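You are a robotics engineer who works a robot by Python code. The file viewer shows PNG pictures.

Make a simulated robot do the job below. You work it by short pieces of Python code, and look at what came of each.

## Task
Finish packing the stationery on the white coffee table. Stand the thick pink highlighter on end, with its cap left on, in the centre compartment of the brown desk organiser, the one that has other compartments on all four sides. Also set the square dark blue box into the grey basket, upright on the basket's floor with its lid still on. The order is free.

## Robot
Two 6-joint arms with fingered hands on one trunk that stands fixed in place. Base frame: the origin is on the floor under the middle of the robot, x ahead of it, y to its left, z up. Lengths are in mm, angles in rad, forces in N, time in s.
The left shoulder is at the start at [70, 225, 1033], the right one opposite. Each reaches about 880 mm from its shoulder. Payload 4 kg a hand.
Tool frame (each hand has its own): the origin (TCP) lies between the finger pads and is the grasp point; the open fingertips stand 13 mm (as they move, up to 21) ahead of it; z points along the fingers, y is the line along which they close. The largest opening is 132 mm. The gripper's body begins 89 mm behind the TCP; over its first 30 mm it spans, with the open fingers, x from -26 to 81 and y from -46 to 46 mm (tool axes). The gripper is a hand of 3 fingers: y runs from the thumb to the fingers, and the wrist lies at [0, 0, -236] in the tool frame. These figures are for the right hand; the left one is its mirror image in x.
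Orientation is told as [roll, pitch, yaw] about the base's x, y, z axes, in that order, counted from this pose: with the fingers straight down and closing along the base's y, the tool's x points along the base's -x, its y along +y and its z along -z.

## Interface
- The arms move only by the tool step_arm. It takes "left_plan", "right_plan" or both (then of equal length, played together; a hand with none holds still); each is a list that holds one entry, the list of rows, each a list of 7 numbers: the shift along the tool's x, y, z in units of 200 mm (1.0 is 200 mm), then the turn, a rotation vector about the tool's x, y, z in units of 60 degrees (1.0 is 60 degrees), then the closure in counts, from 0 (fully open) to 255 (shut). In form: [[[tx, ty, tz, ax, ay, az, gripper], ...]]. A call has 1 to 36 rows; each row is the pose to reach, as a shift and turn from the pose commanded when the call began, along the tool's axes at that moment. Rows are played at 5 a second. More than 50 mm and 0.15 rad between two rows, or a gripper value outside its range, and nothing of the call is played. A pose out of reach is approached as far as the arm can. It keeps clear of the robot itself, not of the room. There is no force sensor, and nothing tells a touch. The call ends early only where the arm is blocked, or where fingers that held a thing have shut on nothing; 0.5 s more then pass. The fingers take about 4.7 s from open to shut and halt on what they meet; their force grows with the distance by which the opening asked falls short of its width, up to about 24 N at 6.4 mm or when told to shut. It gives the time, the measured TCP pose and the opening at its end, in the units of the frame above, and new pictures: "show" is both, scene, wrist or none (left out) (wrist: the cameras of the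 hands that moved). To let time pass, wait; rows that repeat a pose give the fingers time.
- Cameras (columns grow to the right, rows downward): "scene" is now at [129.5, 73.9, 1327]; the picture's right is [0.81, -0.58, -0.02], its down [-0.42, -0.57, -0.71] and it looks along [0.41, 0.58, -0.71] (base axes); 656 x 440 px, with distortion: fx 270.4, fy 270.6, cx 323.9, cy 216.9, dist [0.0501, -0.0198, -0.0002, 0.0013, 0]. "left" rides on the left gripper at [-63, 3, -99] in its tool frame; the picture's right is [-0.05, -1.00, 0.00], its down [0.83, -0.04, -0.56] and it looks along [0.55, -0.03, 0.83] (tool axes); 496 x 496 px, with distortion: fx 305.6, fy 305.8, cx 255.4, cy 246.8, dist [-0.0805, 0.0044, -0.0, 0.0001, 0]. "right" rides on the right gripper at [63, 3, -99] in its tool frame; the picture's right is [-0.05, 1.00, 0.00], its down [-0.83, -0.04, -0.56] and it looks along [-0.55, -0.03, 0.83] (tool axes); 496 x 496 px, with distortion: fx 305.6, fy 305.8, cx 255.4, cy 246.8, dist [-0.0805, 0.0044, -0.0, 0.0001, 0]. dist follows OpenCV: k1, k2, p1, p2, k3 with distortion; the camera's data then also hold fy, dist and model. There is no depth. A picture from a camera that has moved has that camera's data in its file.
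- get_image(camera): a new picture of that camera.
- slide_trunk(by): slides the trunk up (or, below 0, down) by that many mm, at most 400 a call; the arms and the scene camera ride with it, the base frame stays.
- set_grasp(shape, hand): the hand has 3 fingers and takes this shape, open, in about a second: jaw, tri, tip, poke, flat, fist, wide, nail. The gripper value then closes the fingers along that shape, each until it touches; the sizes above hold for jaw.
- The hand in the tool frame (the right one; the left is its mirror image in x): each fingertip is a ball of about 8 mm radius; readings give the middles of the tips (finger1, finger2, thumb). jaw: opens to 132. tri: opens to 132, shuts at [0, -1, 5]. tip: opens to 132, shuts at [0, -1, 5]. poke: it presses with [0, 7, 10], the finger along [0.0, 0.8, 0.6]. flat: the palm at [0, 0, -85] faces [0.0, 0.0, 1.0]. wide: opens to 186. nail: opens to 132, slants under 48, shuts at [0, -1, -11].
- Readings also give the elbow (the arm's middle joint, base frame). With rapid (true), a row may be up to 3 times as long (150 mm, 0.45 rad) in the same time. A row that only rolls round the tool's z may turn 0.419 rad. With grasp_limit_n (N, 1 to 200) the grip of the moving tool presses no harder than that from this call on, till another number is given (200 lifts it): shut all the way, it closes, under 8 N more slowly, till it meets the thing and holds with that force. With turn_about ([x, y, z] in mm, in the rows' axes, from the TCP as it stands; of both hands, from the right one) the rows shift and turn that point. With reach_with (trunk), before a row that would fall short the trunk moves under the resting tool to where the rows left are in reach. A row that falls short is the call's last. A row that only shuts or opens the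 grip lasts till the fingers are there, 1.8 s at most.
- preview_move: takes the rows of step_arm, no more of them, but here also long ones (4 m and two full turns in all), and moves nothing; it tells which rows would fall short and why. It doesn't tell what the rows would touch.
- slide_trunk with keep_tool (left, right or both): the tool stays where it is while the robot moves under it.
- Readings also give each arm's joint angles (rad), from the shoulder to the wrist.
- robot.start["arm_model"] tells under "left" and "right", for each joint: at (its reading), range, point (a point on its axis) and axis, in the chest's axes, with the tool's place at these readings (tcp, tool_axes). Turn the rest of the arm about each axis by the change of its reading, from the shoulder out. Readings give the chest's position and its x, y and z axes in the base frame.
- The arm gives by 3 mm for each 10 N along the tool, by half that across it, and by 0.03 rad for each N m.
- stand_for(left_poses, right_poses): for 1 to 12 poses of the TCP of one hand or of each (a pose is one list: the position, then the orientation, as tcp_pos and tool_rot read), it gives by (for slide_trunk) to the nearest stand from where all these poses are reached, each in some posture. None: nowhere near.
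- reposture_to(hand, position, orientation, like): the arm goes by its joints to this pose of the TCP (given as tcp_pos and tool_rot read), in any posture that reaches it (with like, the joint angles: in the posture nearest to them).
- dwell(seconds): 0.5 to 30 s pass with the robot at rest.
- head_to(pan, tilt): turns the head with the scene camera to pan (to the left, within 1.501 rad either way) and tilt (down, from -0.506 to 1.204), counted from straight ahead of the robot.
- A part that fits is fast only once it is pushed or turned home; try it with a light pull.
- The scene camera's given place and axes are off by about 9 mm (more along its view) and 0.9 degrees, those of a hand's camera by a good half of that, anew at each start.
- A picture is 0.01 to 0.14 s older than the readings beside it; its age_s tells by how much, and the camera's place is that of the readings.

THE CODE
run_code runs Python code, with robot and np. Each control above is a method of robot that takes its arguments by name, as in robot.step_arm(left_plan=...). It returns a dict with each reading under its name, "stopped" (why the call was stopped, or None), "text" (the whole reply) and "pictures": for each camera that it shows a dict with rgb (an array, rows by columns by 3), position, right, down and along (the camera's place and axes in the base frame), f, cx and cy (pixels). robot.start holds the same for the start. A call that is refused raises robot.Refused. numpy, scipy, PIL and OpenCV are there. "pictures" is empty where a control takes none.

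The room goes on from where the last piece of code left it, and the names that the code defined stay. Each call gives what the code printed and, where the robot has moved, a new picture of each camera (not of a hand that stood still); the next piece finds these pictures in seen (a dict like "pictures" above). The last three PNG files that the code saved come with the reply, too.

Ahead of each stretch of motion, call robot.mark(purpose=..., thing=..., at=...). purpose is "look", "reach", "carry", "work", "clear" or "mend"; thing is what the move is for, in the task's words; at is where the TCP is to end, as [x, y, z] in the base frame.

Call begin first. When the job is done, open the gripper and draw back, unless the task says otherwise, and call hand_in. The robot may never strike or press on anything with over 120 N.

Request:
begin()

```text
The code runs in /workdir/runs/start0.
time: 0.0
left_tcp_pos: [659.7, 224.6, 769.5]
left_tool_rot: [-0.001, 0.002, 0.001]
left_gripper_width: 131.7
left_shape: jaw
left_fingertips: [[-11.8, 73.5, 4.7], [11.7, 73.1, 5.4], [0.6, -75.9, 3.7]]
left_joint angles: [2.114, 0.0, 0.0, 1.148, 0.0, -0.948, 1.571]
left_elbow: [362.7, 227.5, 1174.8]
right_tcp_pos: [659.9, -225.5, 680.9]
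right_tool_rot: [0.0, 0.001, 0.0]
right_gripper_width: 131.9
right_shape: jaw
right_fingertips: [[12.1, 73.6, 5.3], [-12.1, 74.7, 5.5], [-0.1, -75.2, 4.0]]
right_joint angles: [1.922, 0.0, 0.0, 1.072, 0.0, -0.833, -1.571]
right_elbow: [383.3, -224.2, 1117.7]
trunk travel left (down, up): [-566.0, 274.0]
chest position: [19.0, -0.7, 1032.9]
chest axes: [[0.9998, 0.0, -0.0193], [0.0, 1.0, 0.0], [0.0193, 0.0, 0.9998]]
head pan, tilt: [0.946, 0.771]
at 0 s; pictures: scene, right, left
```

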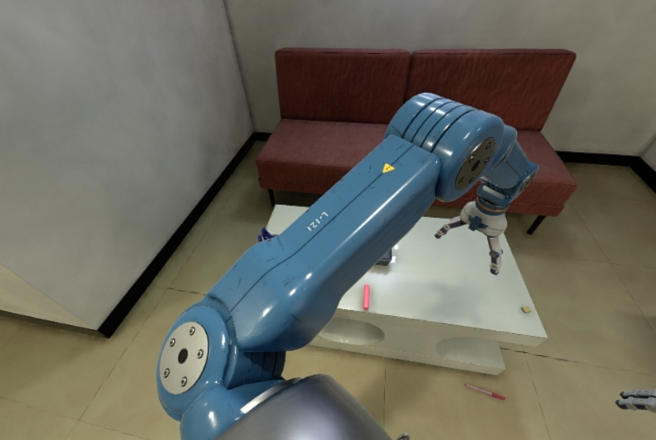

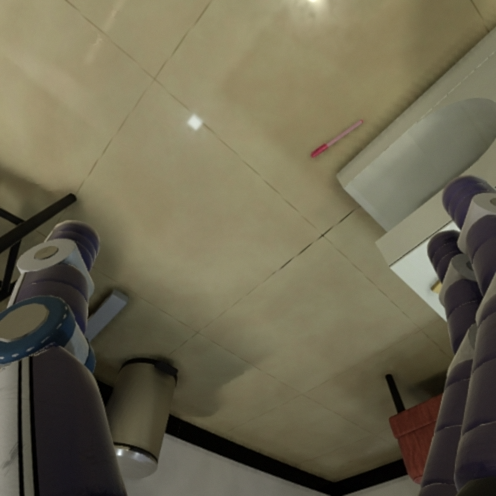

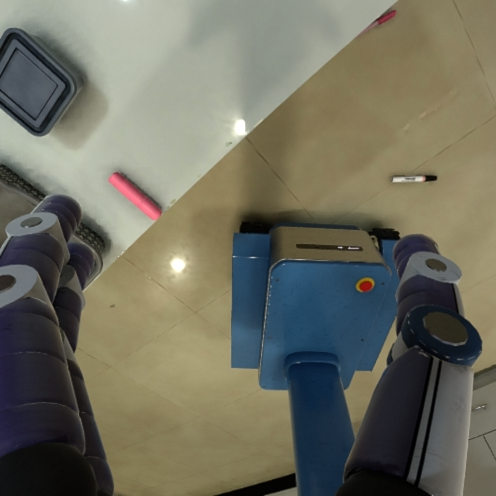

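```python
import numpy as np, cv2
from PIL import Image
s=robot.start
print(s.keys())
print(s['arm_model'])
for k,p in s['pictures'].items():
    print(k,{a:(b if a!='rgb' else b.shape) for a,b in p.items()})
    Image.fromarray(p['rgb']).resize((p['rgb'].shape[1]*2,p['rgb'].shape[0]*2),Image.LANCZOS).save(f'{k}0.png')
```

```text
dict_keys(['stopped', 'text', 'time', 'left_tcp_pos', 'left_tool_rot', 'left_gripper_width', 'left_shape', 'left_fingertips', 'left_joint angles', 'left_elbow', 'right_tcp_pos', 'right_tool_rot', 'right_gripper_width', 'right_shape', 'right_fingertips', 'right_joint angles', 'right_elbow', 'trunk travel left (down, up)', 'chest position', 'chest axes', 'head pan, tilt', 'pictures', 'arm_model'])
{'left': {'at': [2.11394, 0.00035, 0.0, 1.1493, -0.00052, -0.94702, 1.57062], 'range': [[-1.15192, 2.96706], [-0.40143, 2.56563], [0.0, 0.0], [0.03491, 2.51327], [-2.86234, 2.86234], [-2.00713, 2.00713], [-3.00197, 3.00197]], 'point': [[50.1, 155.0, 1.4], [50.1, 225.0, 1.4], [131.9, 225.0, 53.0], [339.0, 225.1, 148.0], [440.1, 225.2, 116.7], [619.9, 225.2, -2.8], [621.9, 225.2, -57.8]], 'axis': [[0.0, -1.0, 0.0], [-0.5333, 0.0, 0.846], [0.0, 0.0, 0.0], [-0.0004, 1.0, -0.0002], [-0.8327, -0.0002, 0.5537], [0.0001, -1.0, -0.0002], [-0.0369, -0.0002, 0.9993]], 'slides': [False, False, False, False, False, False, False], 'tcp': [628.6, 225.2, -239.0], 'tool_axes': [[-0.9993, 0.0001, -0.0369], [0.0001, 1.0, 0.0002], [0.0369, 0.0002, -0.9993]]}, 'right': {'at': [1.92231, 0.0, 0.0, 1.07233, 0.00052, -0.83235, -1.57149], 'range': [[-1.15192, 2.96706], [-0.40143, 2.56563], [0.0, 0.0], [0.03491, 2.51327], [-2.86234, 2.86234], [-2.00713, 2.00713], [-3.00197, 3.00197]], 'point': [[50.1, -155.0, 1.4], [50.1, -225.0, 1.4], [140.3, -225.0, 36.4], [361.6, -225.0, 90.3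], [458.5, -225.0, 47.6], [623.4, -225.0, -91.7], [625.4, -225.0, -146.7]], 'axis': [[0.0, -1.0, 0.0], [0.3623, 0.0, -0.932], [0.0, 0.0, 0.0], [0.0, 1.0, 0.0], [0.7638, 0.0, -0.6455], [-0.0004, -1.0, -0.0005], [0.0368, 0.0005, -0.9993]], 'slides': [False, False, False, False, False, False, False], 'tcp': [632.1, -224.9, -327.9], 'tool_axes': [[-0.9993, -0.0003, -0.0368], [-0.0003, 1.0, 0.0004], [0.0368, 0.0005, -0.9993]]}}
scene {'position': array([ 129.5,   73.9, 1327. ]), 'right': array([ 0.8109, -0.585 , -0.0156]), 'down': array([-0.4217, -0.5656, -0.7087]), 'along': array([ 0.4057,  0.5813, -0.7053]), 'f': 270.4, 'cx': 323.9, 'cy': 216.9, 'fy': 270.6, 'dist': array([ 0.0501, -0.0198, -0.0002,  0.0013,  0.    ]), 'model': 'radial', 'age_s': 0.04, 'rgb': (440, 656, 3)}
right {'position': array([ 597.1, -223.1,  778.1]), 'right': array([5.310e-02, 9.986e-01, 1.000e-04]), 'down': array([ 0.8315, -0.0443,  0.5539]), 'along': array([ 0.5531, -0.0293, -0.8326]), 'f': 305.6, 'cx': 255.4, 'cy': 246.8, 'fy': 305.8, 'dist': array([-0.0805,  0.0044, -0.    ,  0.0001,  0.    ]), 'model': 'radial', 'age_s': 0.029, 'rgb': (496, 496, 3)}
left {'position': array([721.8, 225.8, 867. ]), 'right': array([ 5.300e-02, -9.986e-01, -9.000e-04]), 'down': array([-0.8303, -0.0446,  0.5556]), 'along': array([-0.5549, -0.0286, -0.8314]), 'f': 305.6, 'cx': 255.4, 'cy': 246.8, 'fy': 305.8, 'dist': array([-0.0805,  0.0044, -0.    ,  0.0001,  0.    ]), 'model': 'radial', 'age_s': 0.034, 'rgb': (496, 496, 3)}
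at 0 s; pictures: scene0.png, right0.png, left0.png
```

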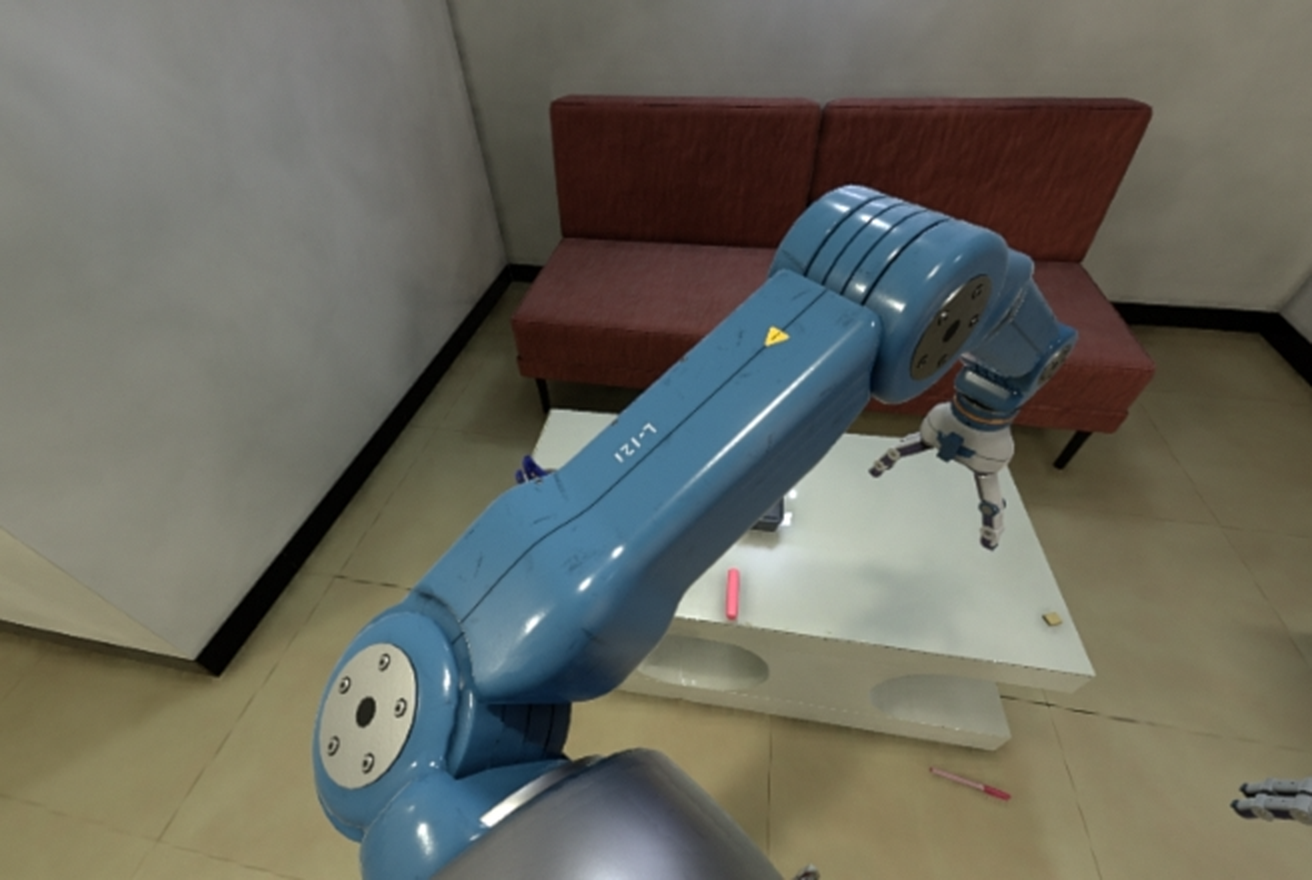

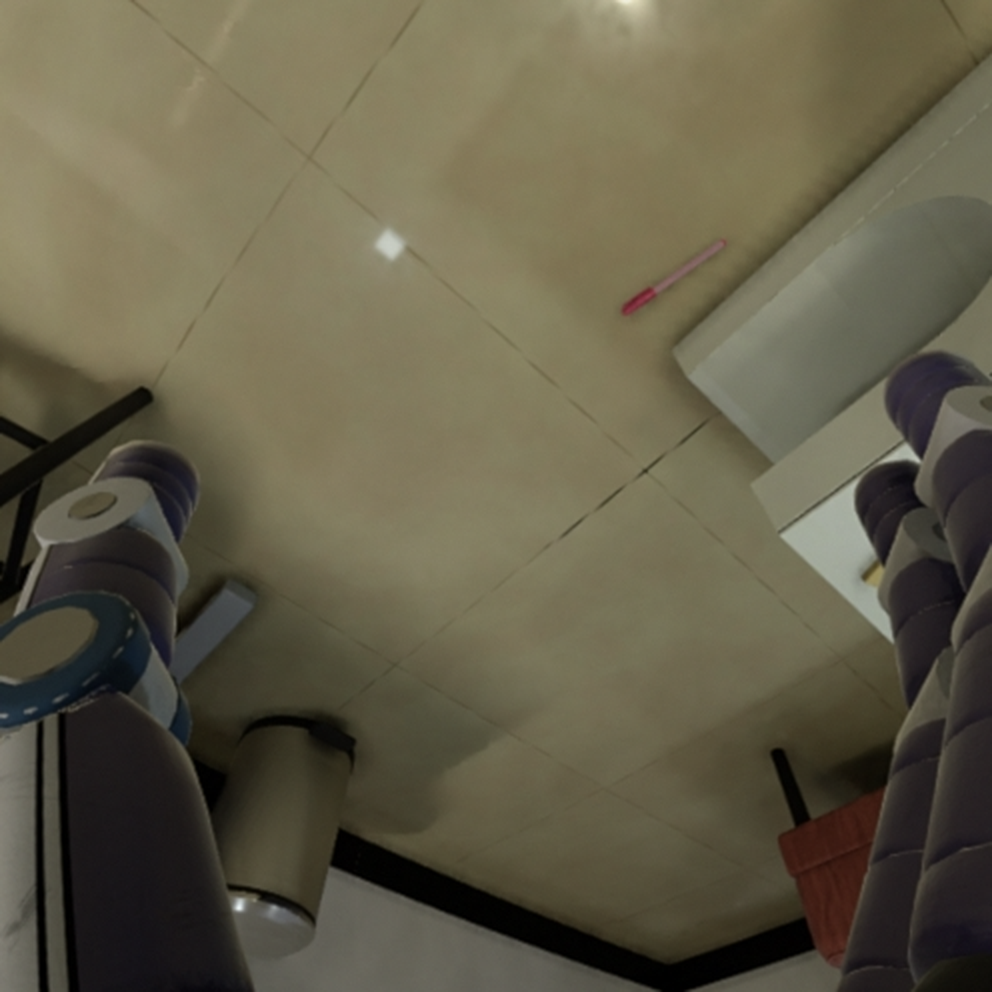

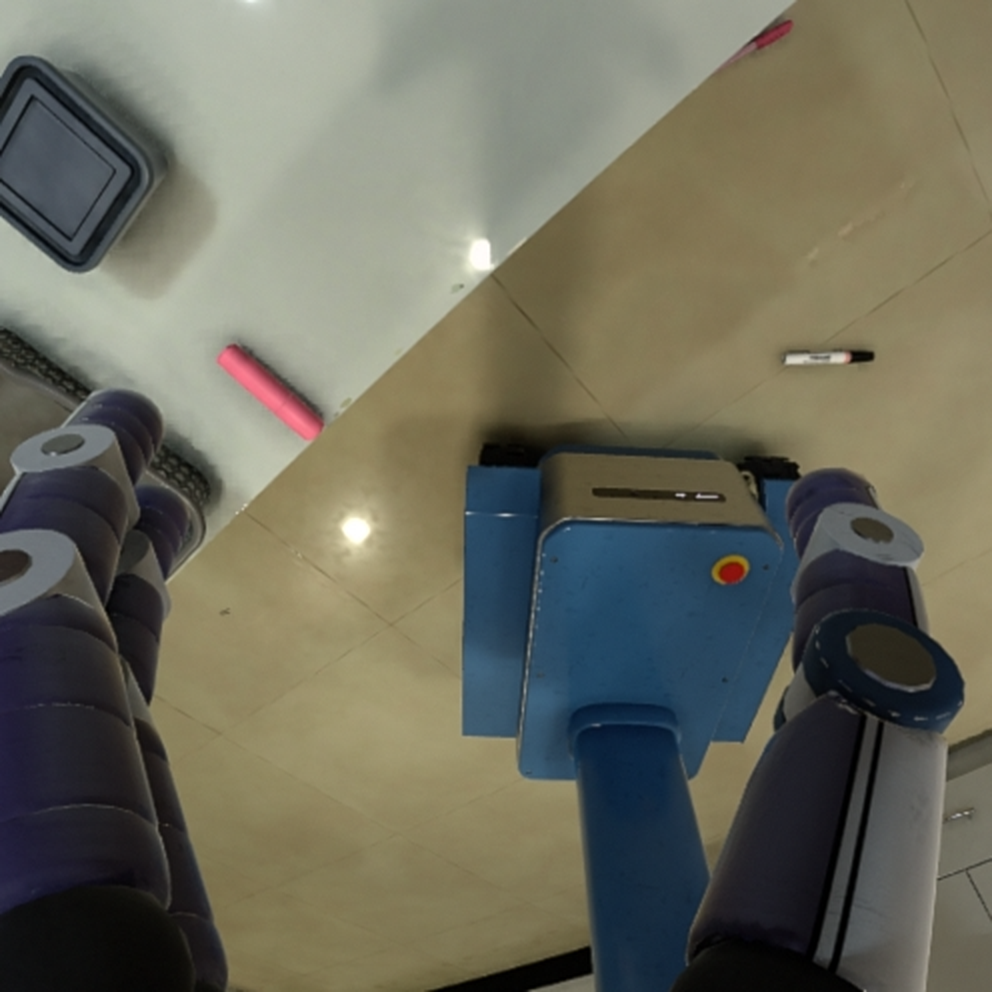

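```python
from scipy.spatial.transform import Rotation as Rot
def K(p): return np.array([[p['f'],0,p['cx']],[0,p.get('fy',p['f']),p['cy']],[0,0,1.]])
def Rc(p): return np.array([p['right'],p['down'],p['along']]).T
def ray(p,u,v):
    x=cv2.undistortPointsIter(np.array([[[u,v]]],float),K(p),np.array(p['dist'],float),None,None,(3,100,1e-10))[0,0]
    d=Rc(p)@np.array([x[0],x[1],1.]); return np.array(p['position'],float),d/np.linalg.norm(d)
def onz(p,u,v,z):
    o,d=ray(p,u,v); return o+d*(z-o[2])/d[2]
def proj(p,P):
    P=np.atleast_2d(np.array(P,float)); c=(P-p['position'])@Rc(p)
    return cv2.projectPoints(c,np.zeros(3),np.zeros(3),K(p),np.array(p['dist'],float))[0][:,0]
def tri(*obs):
    A=np.zeros((3,3));b=np.zeros(3);rs=[ray(*o) for o in obs]
    for o,d in rs:
        M=np.eye(3)-np.outer(d,d);A+=M;b+=M@o
    X=np.linalg.solve(A,b)
    return X,[round(float(np.linalg.norm(np.cross(X-o,d))),1) for o,d in rs]
def crop(p,x0,y0,x1,y1,k,name,pts=None,gain=1):
    im=Image.fromarray(np.clip(p['rgb'].astype(float)*gain,0,255).astype(np.uint8)).crop((x0,y0,x1,y1)).resize(((x1-x0)*k,(y1-y0)*k),Image.BICUBIC)
    a=np.array(im)
    st=10 if (x1-x0)<=160 else 20 if (x1-x0)<=320 else 50
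    for x in range((x0//st+1)*st,x1,st):
        X=int((x-x0+.5)*k); cv2.line(a,(X,0),(X,8),(255,255,0),1); cv2.putText(a,str(x),(X-12,20),0,0.4,(255,255,0),1)
    for y in range((y0//st+1)*st,y1,st):
        Y=int((y-y0+.5)*k); cv2.line(a,(0,Y),(8,Y),(255,255,0),1); cv2.putText(a,str(y),(10,Y+4),0,0.4,(255,255,0),1)
    if pts is not None:
        for u,v in pts: cv2.circle(a,(int((u-x0+.5)*k),int((v-y0+.5)*k)),2,(0,255,0),-1)
    Image.fromarray(a).save(name)
np.set_printoptions(precision=3,suppress=True,linewidth=160)
S0=s['pictures']['scene'];L0=s['pictures']['left'];R0=s['pictures']['right']
print(tri((S0,366.5,285),(L0,113,176)))
print(tri((S0,366,309),(L0,158,215)))
print(tri((S0,547.5,337),(R0,390,266)))
crop(S0,240,190,420,330,6,'a.png'); crop(L0,0,0,200,300,4,'b.png')
```

```text
(array([554.742, 422.568, 447.183]), [2.7, 2.7])
(array([492.369, 360.137, 444.26 ]), [6.6, 6.6])
(array([879.7  , -40.811, 434.943]), [9.0, 9.0])
at 0 s; pictures: a.png, b.png
```

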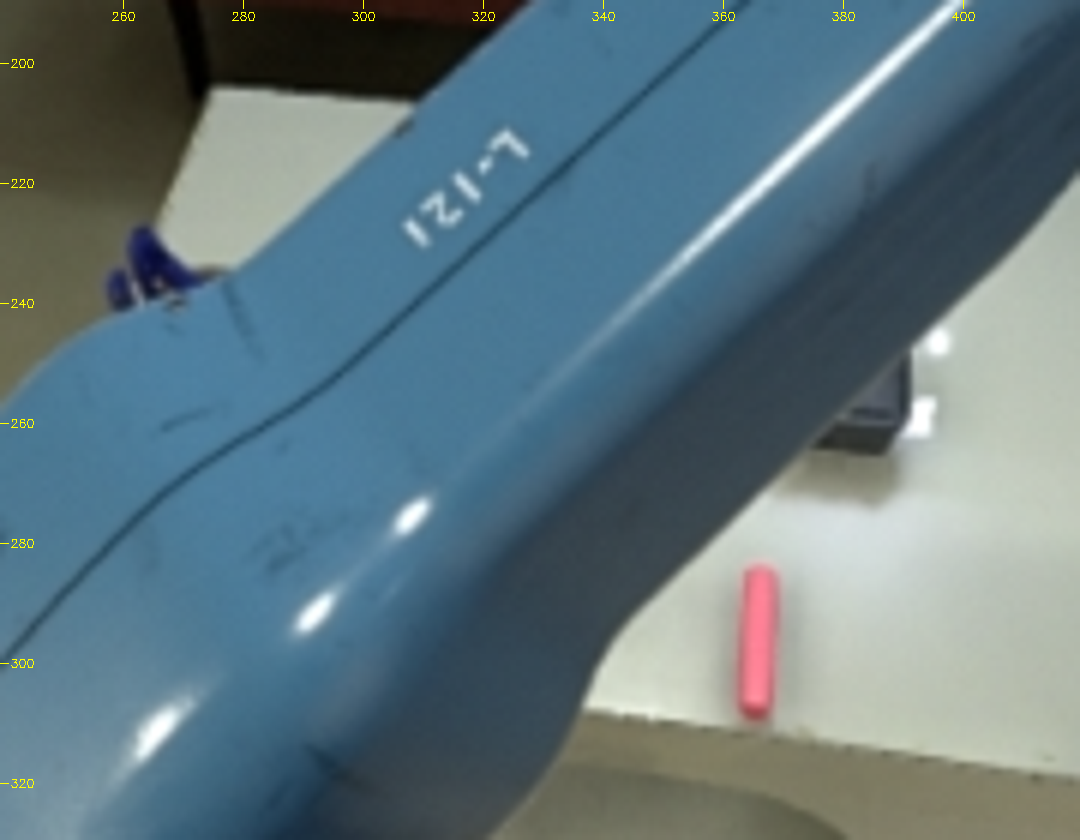

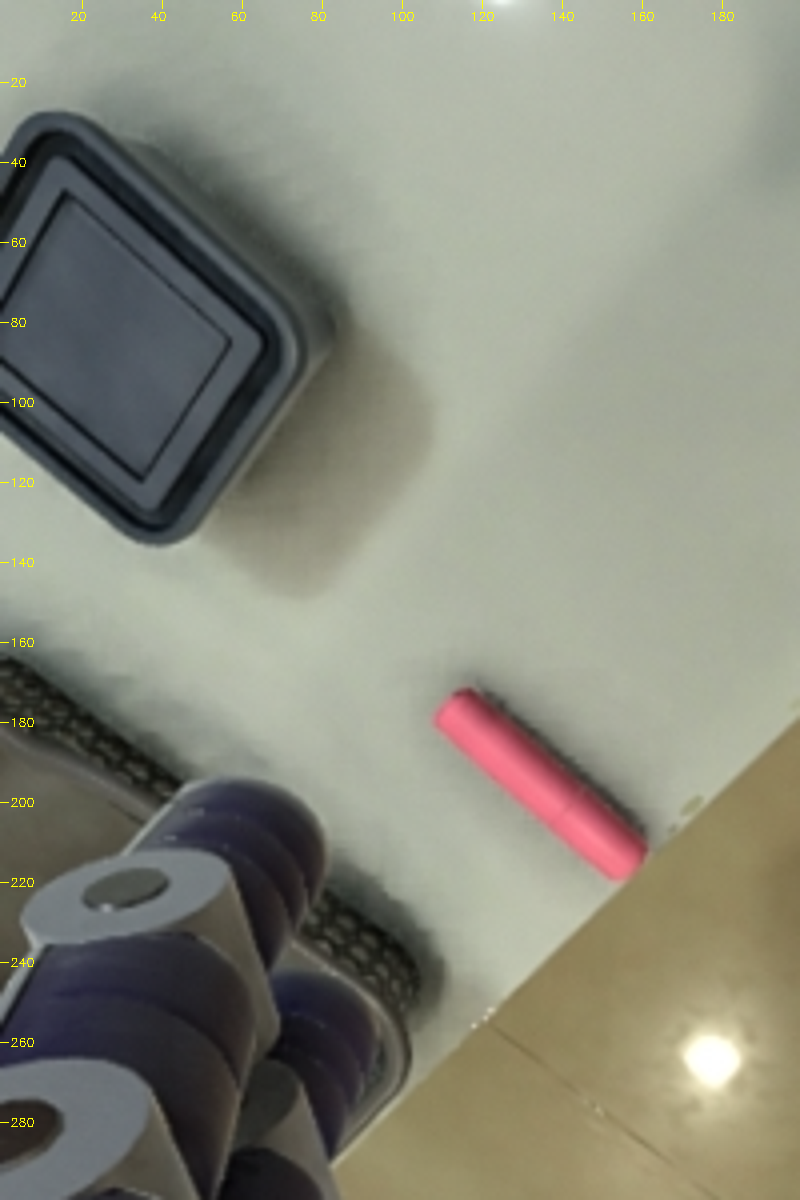

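```python
for z in (470,480,490):
    print(z,[onz(L0,u,v,z) for u,v in [(17,47),(57,85),(35,119)]], onz(S0,388,259,z))
print(onz(S0,270,240,540),onz(S0,275,236,520))
print([onz(S0,u,v,437) for u,v in [(275,204),(547.5,337),(340,308),(503,235)]])
print([onz(L0,u,v,437) for u,v in [(0,163),(103,245),(120,254),(398,0)]])
AM=s['arm_model']
def fk(side,q,chest_p,chest_ax,allpts=False):
    m=AM[side]; T=np.eye(4); pts=[]
    for i in range(7):
        a=np.array(m['axis'][i]);p=np.array(m['point'][i])
        pts.append((T@np.r_[p,1])[:3])
        if np.linalg.norm(a)<.5: continue
        Rm=Rot.from_rotvec(a/np.linalg.norm(a)*(q[i]-m['at'][i])).as_matrix()
        Ti=np.eye(4);Ti[:3,:3]=Rm;Ti[:3,3]=p-Rm@p;T=T@Ti
    C=np.array(chest_ax).T
    P=C@(T@np.r_[m['tcp'],1])[:3]+chest_p; Rr=C@T[:3,:3]@np.array(m['tool_axes']).T
    if allpts: return P,Rr,[C@x+chest_p for x in pts]
    return P,Rr
print(fk('left',s['left_joint angles'],np.array(s['chest position']),s['chest axes'],True))
R_0=np.diag([-1.,1,-1])
def rpy2R(r): return Rot.from_euler('xyz',r).as_matrix()@R_0
def R2rpy(R): return Rot.from_matrix(R@R_0).as_euler('xyz')
print(rpy2R(s['left_tool_rot']))
```

```text
470 [array([721.41 , 504.424, 470.   ]), array([678.948, 464.343, 470.   ]), array([638.52 , 505.033, 470.   ])] [686.001 446.183 470.   ]
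480 [array([721.42 , 497.406, 480.   ]), array([680.027, 458.334, 480.   ]), array([640.618, 498.   , 480.   ])] [679.507 441.839 480.   ]
490 [array([721.43 , 490.388, 490.   ]), array([681.107, 452.326, 490.   ]), array([642.716, 490.966, 490.   ])] [673.014 437.495 490.   ]
[344.522 744.226 540.   ] [375.625 767.926 520.   ]
[array([ 501.179, 1024.009,  437.   ]), array([889.756, -40.612, 437.   ]), array([424.181, 411.002, 437.   ]), array([1185.874,  265.869,  437.   ])]
[array([566.849, 606.69 , 437.   ]), array([424.458, 473.305, 437.   ]), array([406.992, 446.728, 437.   ]), array([786.504,  64.43 , 437.   ])]
(array([643.155, 224.274, 782.213]), array([[-1.   , -0.   ,  0.018],
       [-0.   ,  1.   , -0.   ],
       [-0.018, -0.   , -1.   ]]), [array([  69.117,  154.3  , 1033.333]), array([  69.117,  224.3  , 1033.333]), array([ 151.894,  224.266, 1083.349]), array([ 360.78 ,  224.287, 1174.345]), array([ 461.301,  224.363, 1141.237]), array([ 638.926,  224.332, 1018.532]), array([639.885, 224.319, 963.505])])
[[-1.    -0.001 -0.002]
 [-0.001  1.    -0.001]
 [ 0.002 -0.001 -1.   ]]
at 0 s; pictures: none, as the robot has not moved
```

```python
U=np.array([-0.716,0.698,0]);V=np.array([0.698,0.716,0]);Z=np.array([0,0,1.])
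def Rz(d): return Rot.from_euler('z',d,degrees=True).as_matrix()
def Rax(a,d): return Rot.from_rotvec(np.array(a)/np.linalg.norm(a)*np.radians(d)).as_matrix()
def pose(P,R): return [float(x) for x in P]+[float(x) for x in R2rpy(R)]
for yaw in (-45,45):
  for lean in (0,5,10,20):
    R=Rax(U,-lean)@Rz(yaw)@R_0
    r=robot.stand_for(left_poses=[pose([680,497,460],R)])
    print(yaw,lean,R[:,2],r['text'])
```

```text
-45 0 [ 0.  0. -1.] by: None
-45 5 [ 0.061  0.062 -0.996] by: None
-45 10 [ 0.121  0.124 -0.985] by: None
-45 20 [ 0.239  0.245 -0.94 ] by: -300.0
45 0 [ 0.  0. -1.] by: None
45 5 [ 0.061  0.062 -0.996] by: None
45 10 [ 0.121  0.124 -0.985] by: None
45 20 [ 0.239  0.245 -0.94 ] by: -300.0
at 0 s; pictures: scene
```

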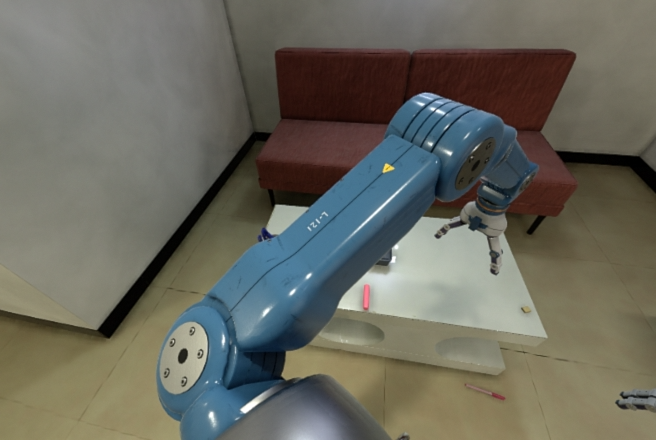

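```python
from scipy.spatial.transform import Slerp
cmd={'P':np.array([660.,225.,770.]),'R':R_0.copy(),'g':0}
cmd['P']=np.array(s['left_tcp_pos'],float)
log=[s]
def mkrows(poses):
    P0,Rr=cmd['P'],cmd['R']; rows=[]
    for P,R,g in poses:
        rows.append([float(x) for x in np.r_[Rr.T@(P-P0)/200, Rot.from_matrix(Rr.T@R).as_rotvec()/np.radians(60), g]])
    return rows
def path(wps,step=40,ang=0.12,blend=0,ease=True):
    # wps: list of (P,R,g); dense polyline, smoothed corners, eased timing
    pts=[(cmd['P'],cmd['R'],cmd['g'])]+[(np.array(P,float),R,g) for P,R,g in wps]
    L=[0]
    for a,b in zip(pts[:-1],pts[1:]):
        L.append(L[-1]+max(np.linalg.norm(b[0]-a[0])/step,Rot.from_matrix(a[1].T@b[1]).magnitude()/ang,1e-3))
    L=np.array(L);T=L[-1]
    sl=Slerp(L,Rot.from_matrix([p[1] for p in pts]))
    n=int(np.ceil(T+(1.6 if ease else 0)))
    w=np.ones(n)
    if ease and n>=4: w[0]=w[-1]=0.4; w[1]=w[-2]=0.8
    elif ease and n==3: w[0]=w[-1]=0.6
    ts=np.clip(np.cumsum(w)/w.sum()*T,0,T); out=[]
    for t in ts:
        b=min(blend,t,T-t); tt=np.clip(np.linspace(t-b,t+b,9),0,T)
        P=np.array([np.interp(tt,L,[p[0][i] for p in pts]).mean() for i in range(3)])
        out.append((P,sl(tt).mean().as_matrix(),float(np.interp(t,L,[p[2] for p in pts]))))
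    return out
def report(r):
    P=np.array(r['left_tcp_pos']);R=rpy2R(r['left_tool_rot'])
    print('t',r['time'],'stopped',r['stopped'],'tcp',P,'err',P-cmd['P'],'rot err deg',np.degrees(Rot.from_matrix(R@cmd['R'].T).as_rotvec()),'w',r['left_gripper_width'])
    print(' q',r['left_joint angles'],'tips',r['left_fingertips'],'elbow',r['left_elbow'],'chest',r.get('chest position'))
def play(poses,**kw):
    r=robot.step_arm(left_plan=[mkrows(poses)],**kw)
    cmd['P'],cmd['R'],cmd['g']=poses[-1]
    log.append(r);report(r)
    if r['stopped']: print(r['text'])
    return r
def prev(poses):
    r=robot.preview_move(left_plan=[mkrows(poses)]);print(len(poses),'rows:',r['text']);return r
ps=path([([620,480,735],Rz(-5)@R_0,0)])
prev(ps)
```

```text
9 rows: every row is in reach
left fingertips at the last pose, as now bent (base frame): [[637.0, 553.0, 730.0], [613.0, 555.0, 730.0], [612.0, 406.0, 731.0]]
at 0 s; pictures: scene
```

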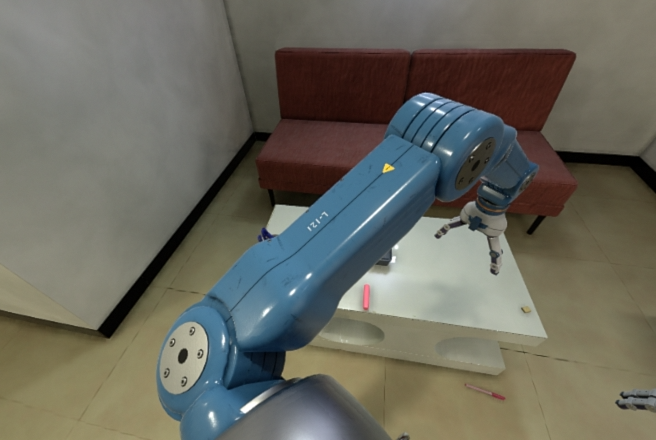

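```python
robot.mark(purpose="reach",thing="square dark blue box",at=[620,480,735])
r=play(ps)
```

```text
t 2.9 stopped None tcp [617.1 479.7 735.9] err [-2.9 -0.3  0.9] rot err deg [-0.203  0.305  0.016] w 131.7
 q [2.032, 0.515, 0.0, 0.997, -0.255, -0.986, 1.157] tips [[-11.8, 73.5, 4.7], [11.7, 73.1, 5.4], [0.6, -75.9, 3.7]] elbow [332.8, 381.2, 1130.9] chest [19.0, -0.3, 1034.9]
at 3 s; pictures: scene, left
```

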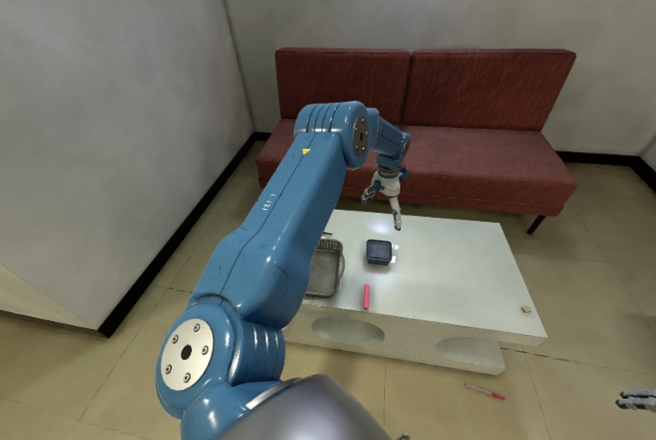

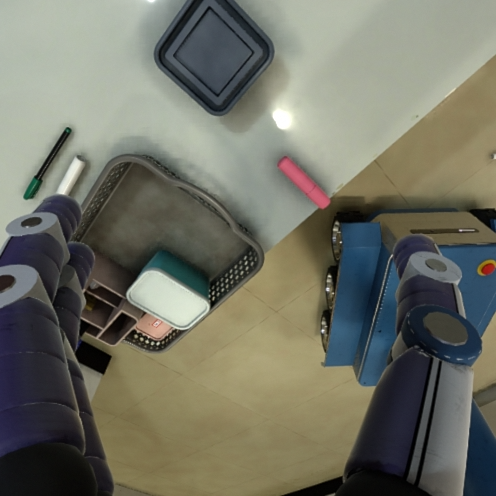

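```python
S1=seen['scene'];L1=seen['left']
crop(L1,40,130,290,380,4,'a.png',gain=1.5); crop(L1,140,0,340,220,5,'b.png',gain=1.3); crop(S1,290,160,430,320,7,'c.png')
```

```text
at 3 s; pictures: a.png, b.png, c.png
```

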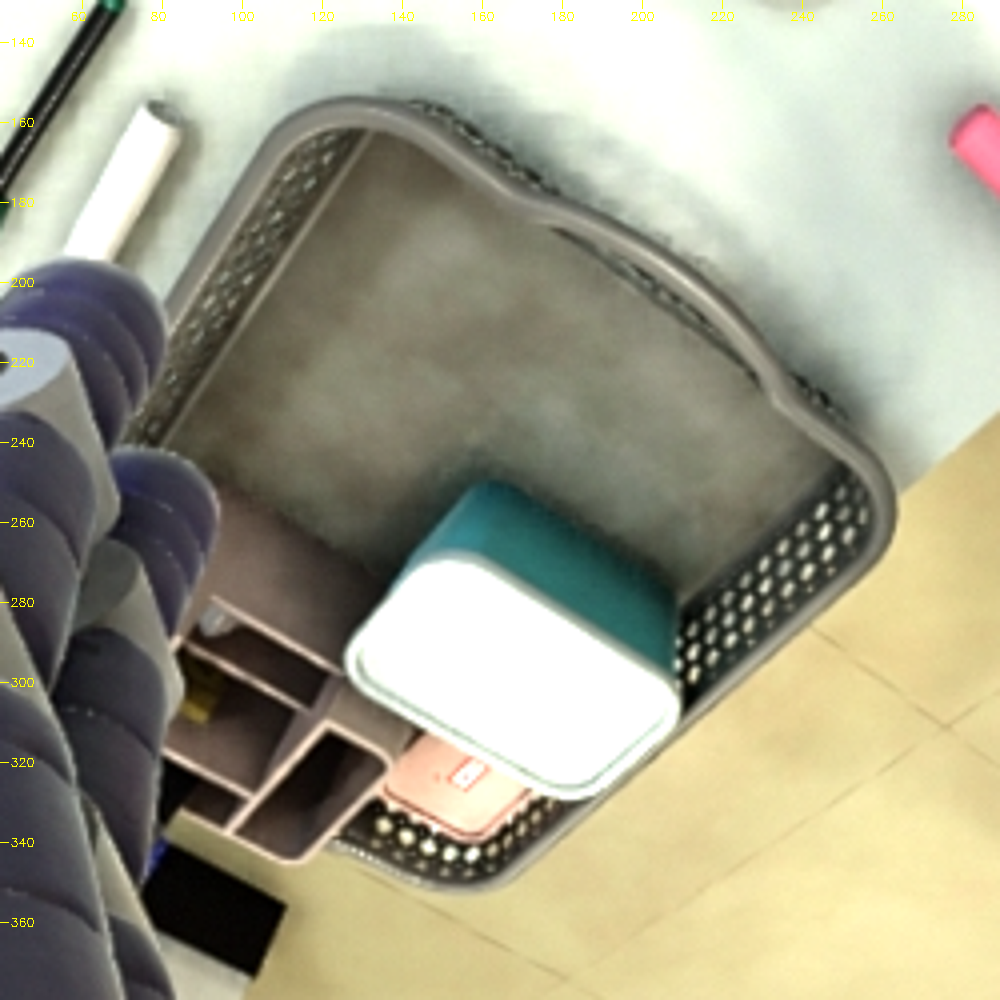

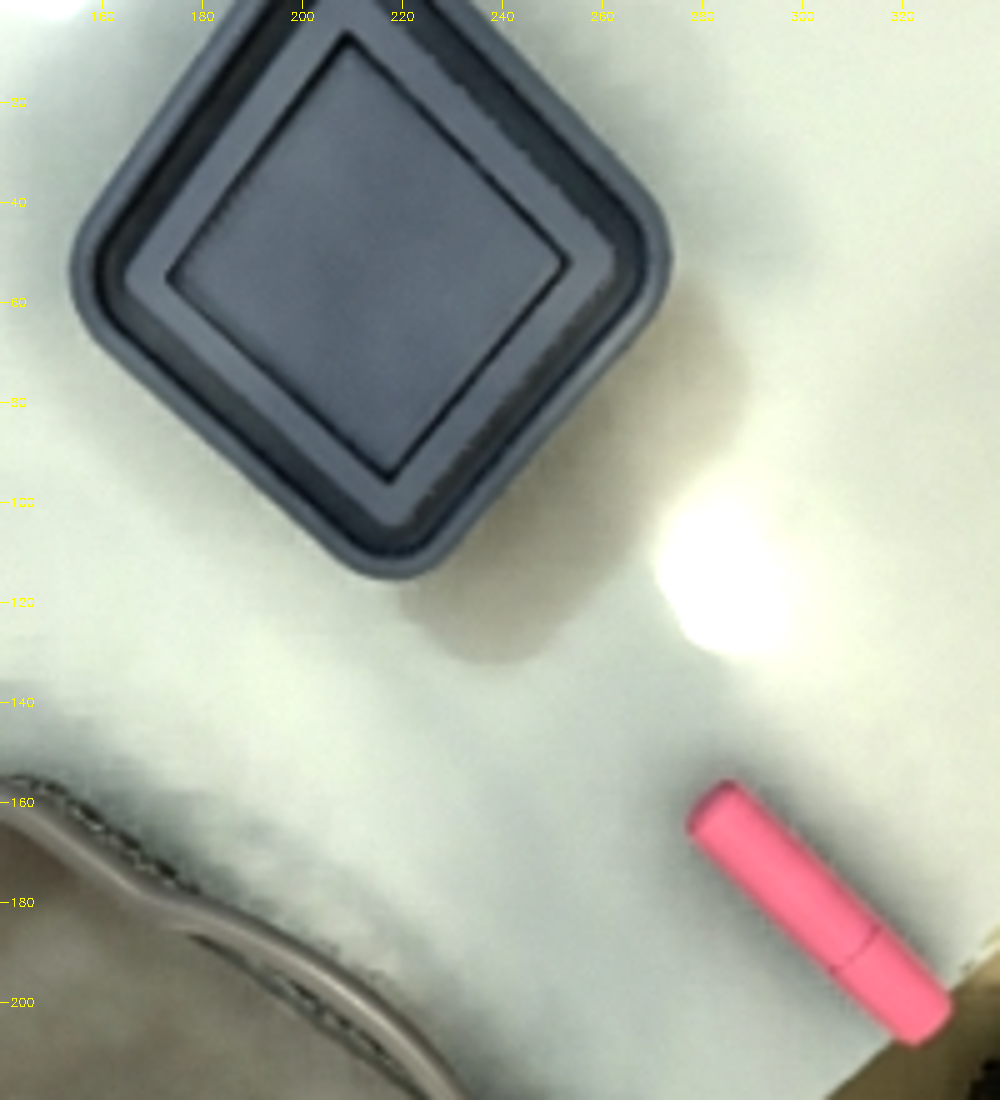

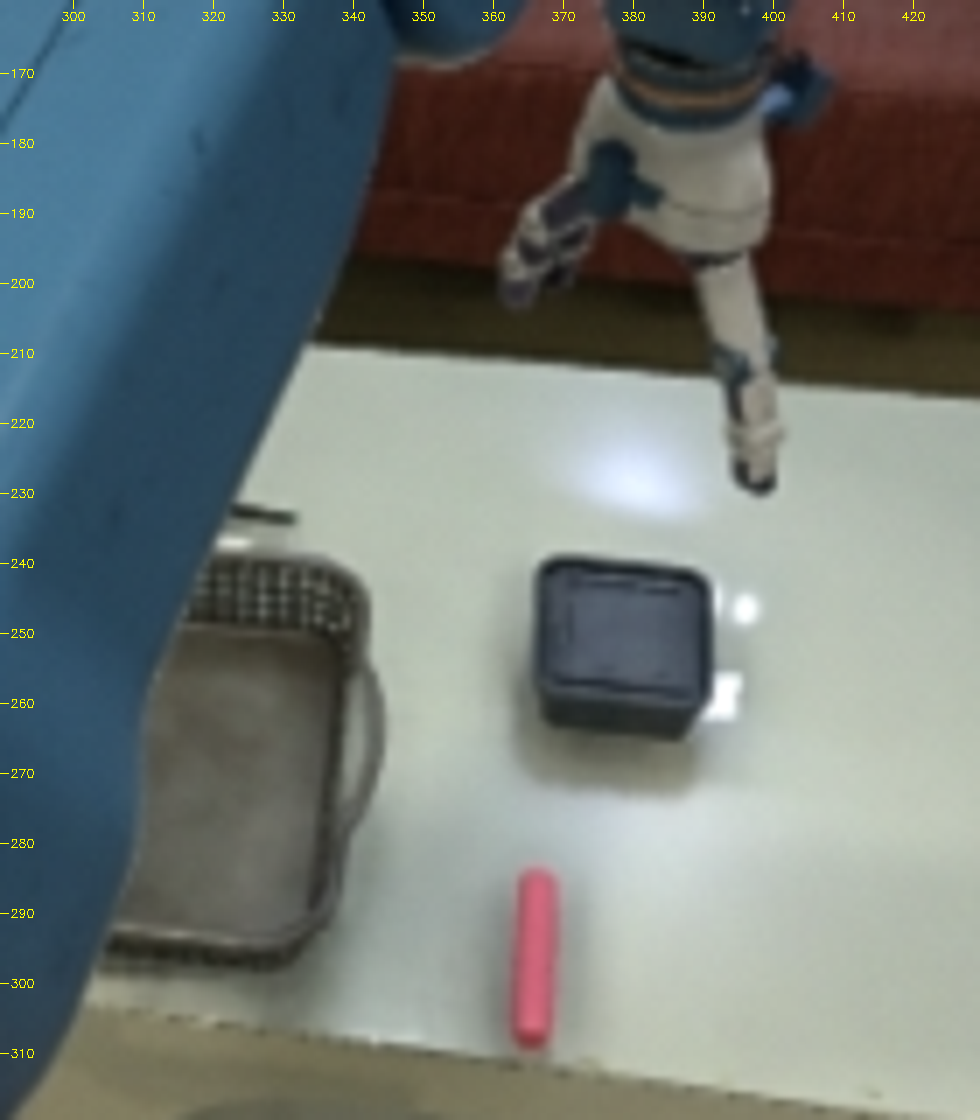

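```python
def uv(P): P=np.array(P);return np.array([P@U,P@V,P[2]])
def W(u,v,z): return u*U+v*V+z*Z
U=U/np.linalg.norm(U);V=V/np.linalg.norm(V)
for n,a,b in [('c1',(16.3,47.5),(208.9,7.5)),('c2',(57.5,85),(253.1,52.1)),('c3',(35,119.8),(217.3,95.9)),('hf',(112.5,175.3),(281.5,160.1)),('hs',(141.5,201.5),(310.9,189.5)),('hn',(158,216),(325.9,204.5))]:
    X,e=tri((L0,*a),(L1,*b));print(n,X,uv(X),e)
def ortho(p,z,u0,u1,v0,v1,k,name=None,gain=1.3):
    # picture: right = -u, up = +v
    uu,vv=np.meshgrid(np.arange(u1,u0,-1/k),np.arange(v1,v0,-1/k))
    P=uu[...,None]*U+vv[...,None]*V+z*Z
    c=(P-p['position'])@Rc(p);x=c[...,0]/c[...,2];y=c[...,1]/c[...,2];r2=x*x+y*y;d=p['dist']
    f=1+d[0]*r2+d[1]*r2*r2
    xd=x*f+2*d[2]*x*y+d[3]*(r2+2*x*x);yd=y*f+d[2]*(r2+2*y*y)+2*d[3]*x*y
    a=cv2.remap(p['rgb'],(xd*p['f']+p['cx']).astype('f4'),(yd*p['fy']+p['cy']).astype('f4'),cv2.INTER_CUBIC)
    a=(255*np.clip(a/255.,0,1)**(1/gain)).astype(np.uint8)
    for u in range(int(u0//20+1)*20,int(u1),20):
        X=int((u1-u)*k);cv2.line(a,(X,0),(X,8),(255,255,0),1);cv2.putText(a,str(u),(X-12,20),0,0.4,(255,255,0),1)
        for v in range(int(v0//20+1)*20,int(v1),20): cv2.circle(a,(X,int((v1-v)*k)),1,(255,255,0),-1)
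    for v in range(int(v0//20+1)*20,int(v1),20):
        Y=int((v1-v)*k);cv2.line(a,(0,Y),(8,Y),(255,255,0),1);cv2.putText(a,str(v),(10,Y+4),0,0.4,(255,255,0),1)
    if name: Image.fromarray(a).save(name)
    return a
ortho(L1,438,-220,340,580,900,2,'a.png');ortho(S1,438,-220,340,580,900,2,'b.png');ortho(L0,438,-220,340,580,900,2,'c.png')
```

```text
c1 [721.209 521.694 447.107] [-152.254  876.998  447.107] [0.4, 0.4]
c2 [677.187 477.451 447.234] [-151.616  814.589  447.234] [0.7, 0.7]
c3 [633.727 520.564 448.461] [-90.402 815.122 448.461] [0.8, 0.8]
hf [542.636 442.596 412.594] [-79.601 695.708 412.594] [0.7, 0.7]
hs [500.859 399.791 419.268] [-79.567 635.894 419.268] [0.4, 0.4]
hn [475.831 375.579 419.68 ] [-78.547 601.087 419.68 ] [0.2, 0.2]
at 3 s; pictures: a.png, b.png, c.png
```

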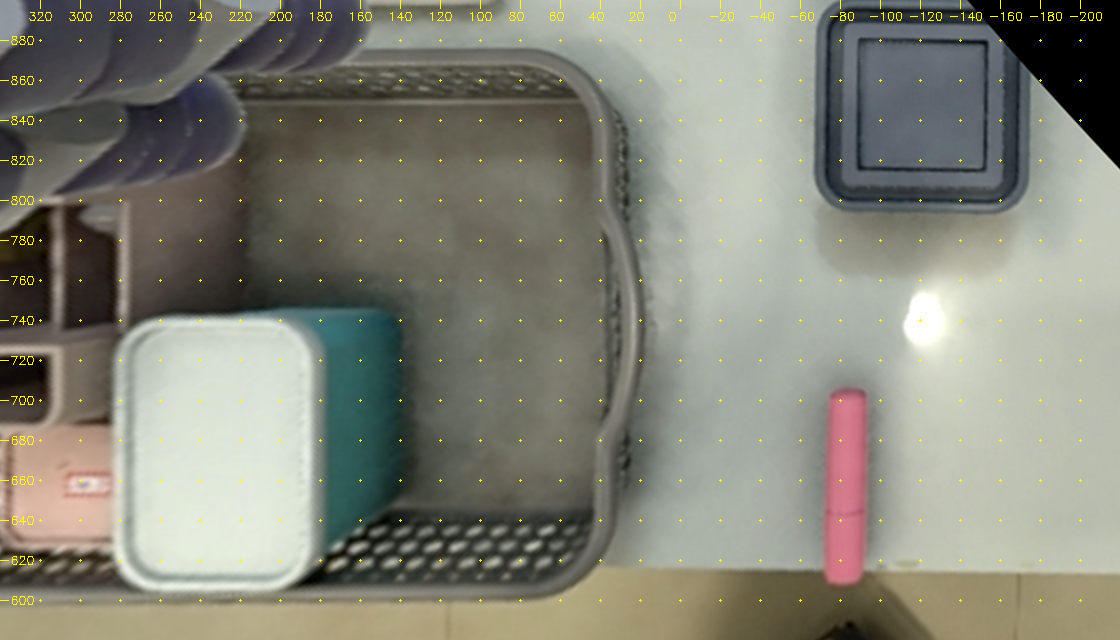

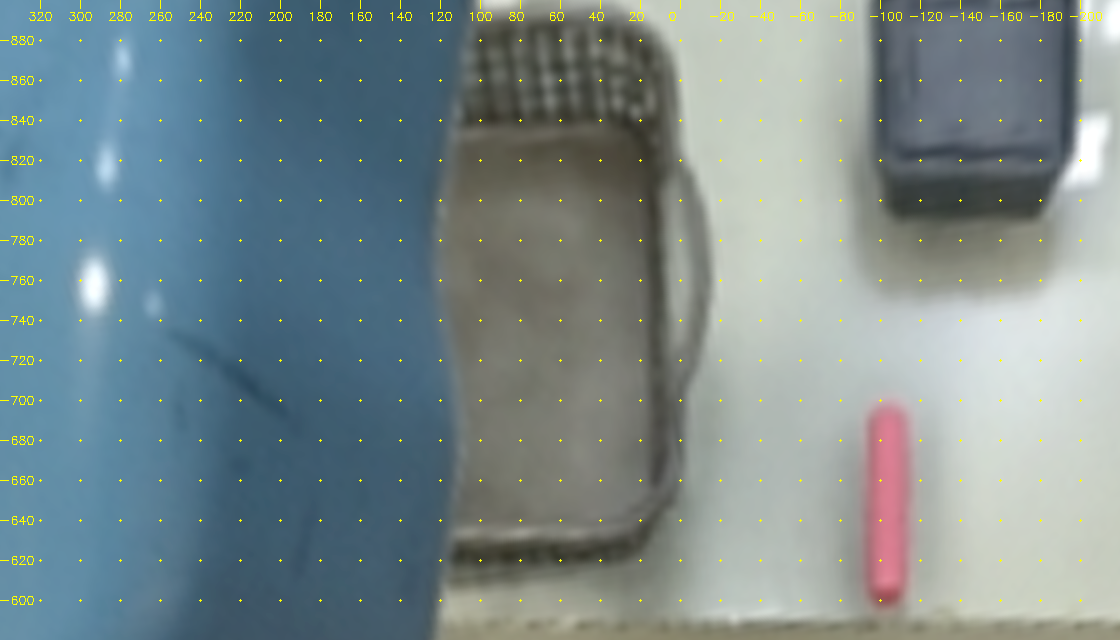

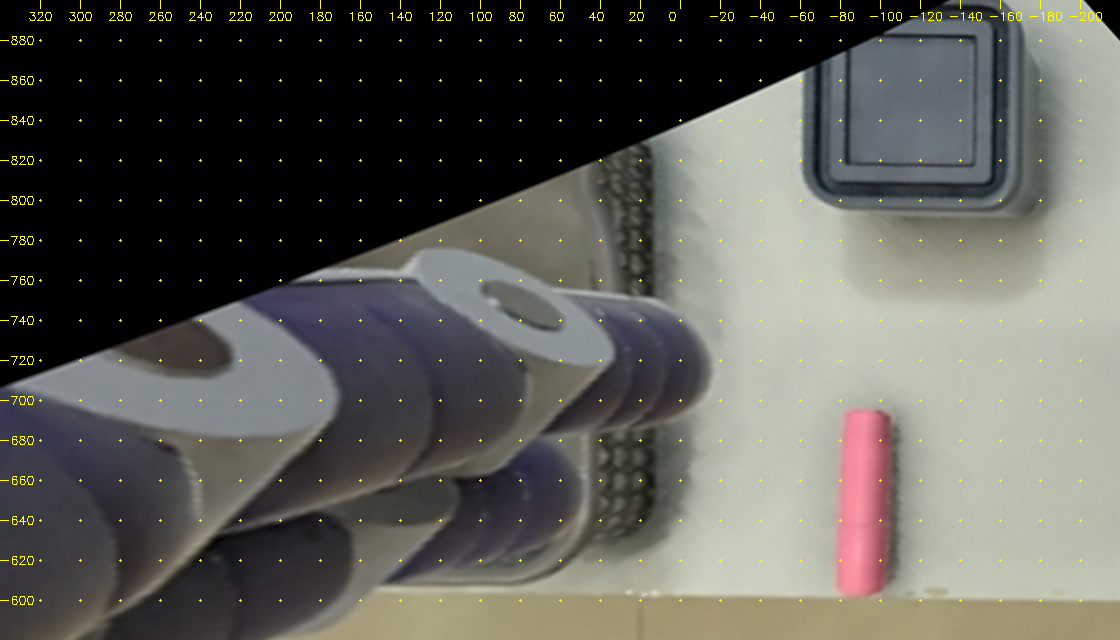

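```python
def toolpose(r): return np.array(r['left_tcp_pos'],float),rpy2R(r['left_tool_rot'])
P,R=toolpose(r)
print(R.T@(L1['position']-P),R.T@Rc(L1))
Pa,Ra=toolpose(s);print(Ra.T@(L0['position']-Pa),Ra.T@Rc(L0))
def ballpts(p,C,rad=8,n=24):
    d=C-p['position'];d/=np.linalg.norm(d);a=np.cross(d,[0,0,1.]);a/=np.linalg.norm(a);b=np.cross(d,a)
    return proj(p,[C+rad*(np.cos(t)*a+np.sin(t)*b) for t in np.linspace(0,2*np.pi,n,endpoint=False)]+[C])
pts=np.vstack([ballpts(L1,P+R@np.array(t)) for t in r['left_fingertips']])
crop(L1,0,170,496,400,3,'a.png',pts,gain=1.5)
ortho(L1,405,-40,380,580,900,3,'b.png',1.6)
```

```text
[-64.409   2.458 -98.034] [[-0.054  0.831  0.554]
 [-0.999 -0.044 -0.031]
 [-0.001 -0.555  0.832]]
[-61.906   1.04  -97.625] [[-0.052  0.831  0.553]
 [-0.999 -0.044 -0.027]
 [ 0.002 -0.554  0.833]]
at 3 s; pictures: a.png, b.png
```

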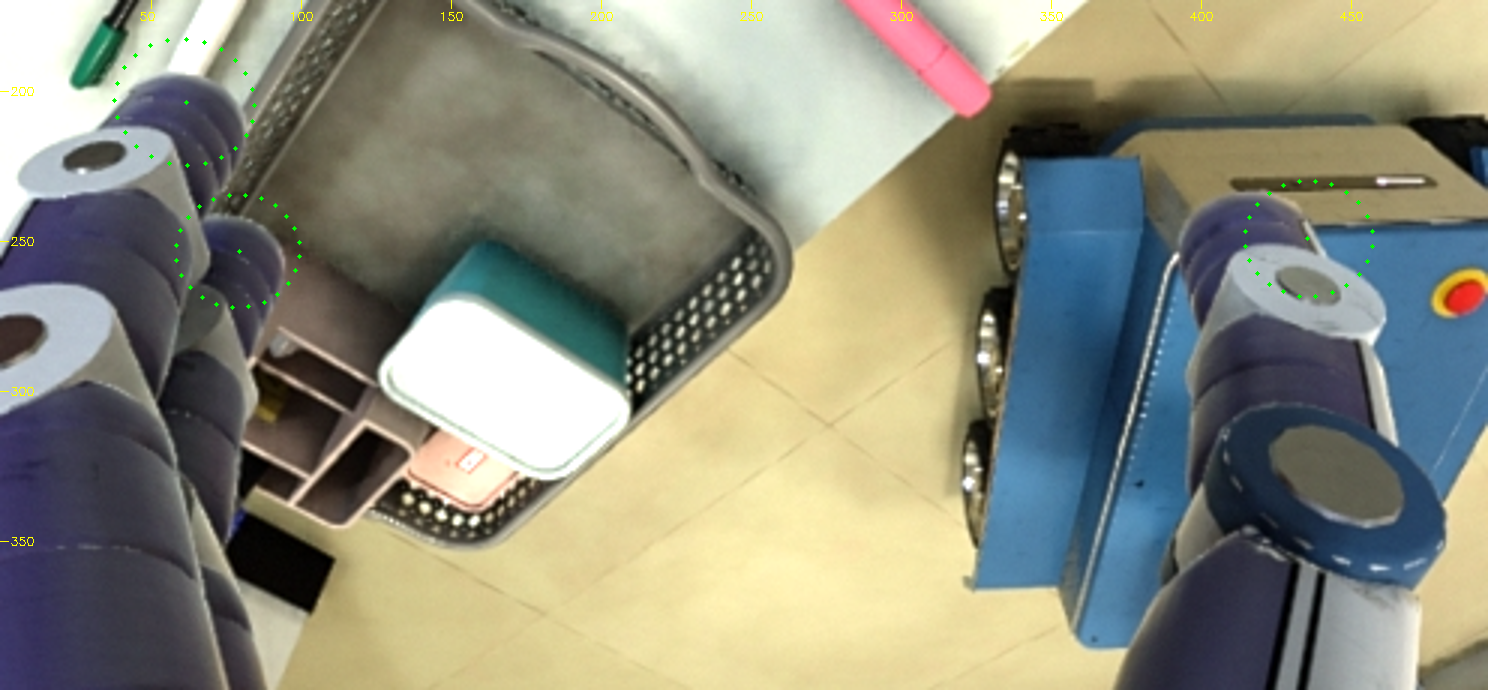

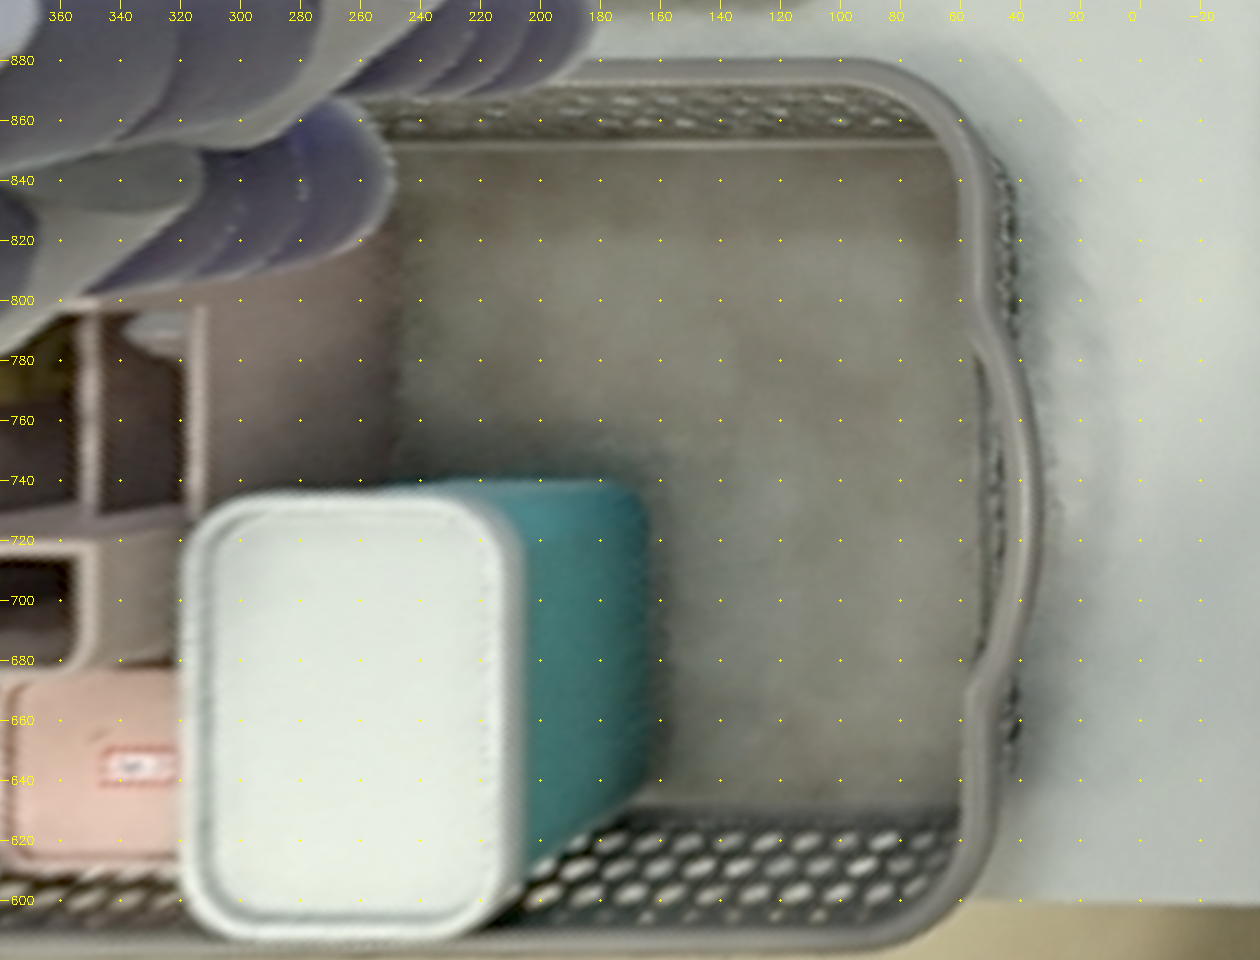

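```python
def tool_onx(p,P,R,u,v,x):
    o,d=ray(p,u,v);o=R.T@(o-P);d=R.T@d;return o+d*(x-o[0])/d[0]
for n,u_,v_,x in [('f1 tip',60,215,-12),('f1 dip',31,221,-21),('f1 pip',4,283,-22),('th tip',414,254,0),('th dip',436,264,-9.5),('th pip',445,327,-12)]:
    print(n,tool_onx(L1,P,R,u_,v_,x))
crop(S0,425,170,535,285,9,'a.png',gain=1.2)
crop(L0,0,20,120,150,8,'b.png',gain=1.8)
crop(S1,355,230,405,280,20,'c.png',gain=2)
```

```text
f1 tip [-12.     69.105  -4.48 ]
f1 dip [-21.     64.218 -24.66 ]
f1 pip [-22.     52.821 -52.173]
th tip [  0.    -63.873  -1.515]
th dip [ -9.5   -59.366 -21.033]
th pip [-12.    -45.797 -50.297]
at 3 s; pictures: a.png, b.png, c.png
```

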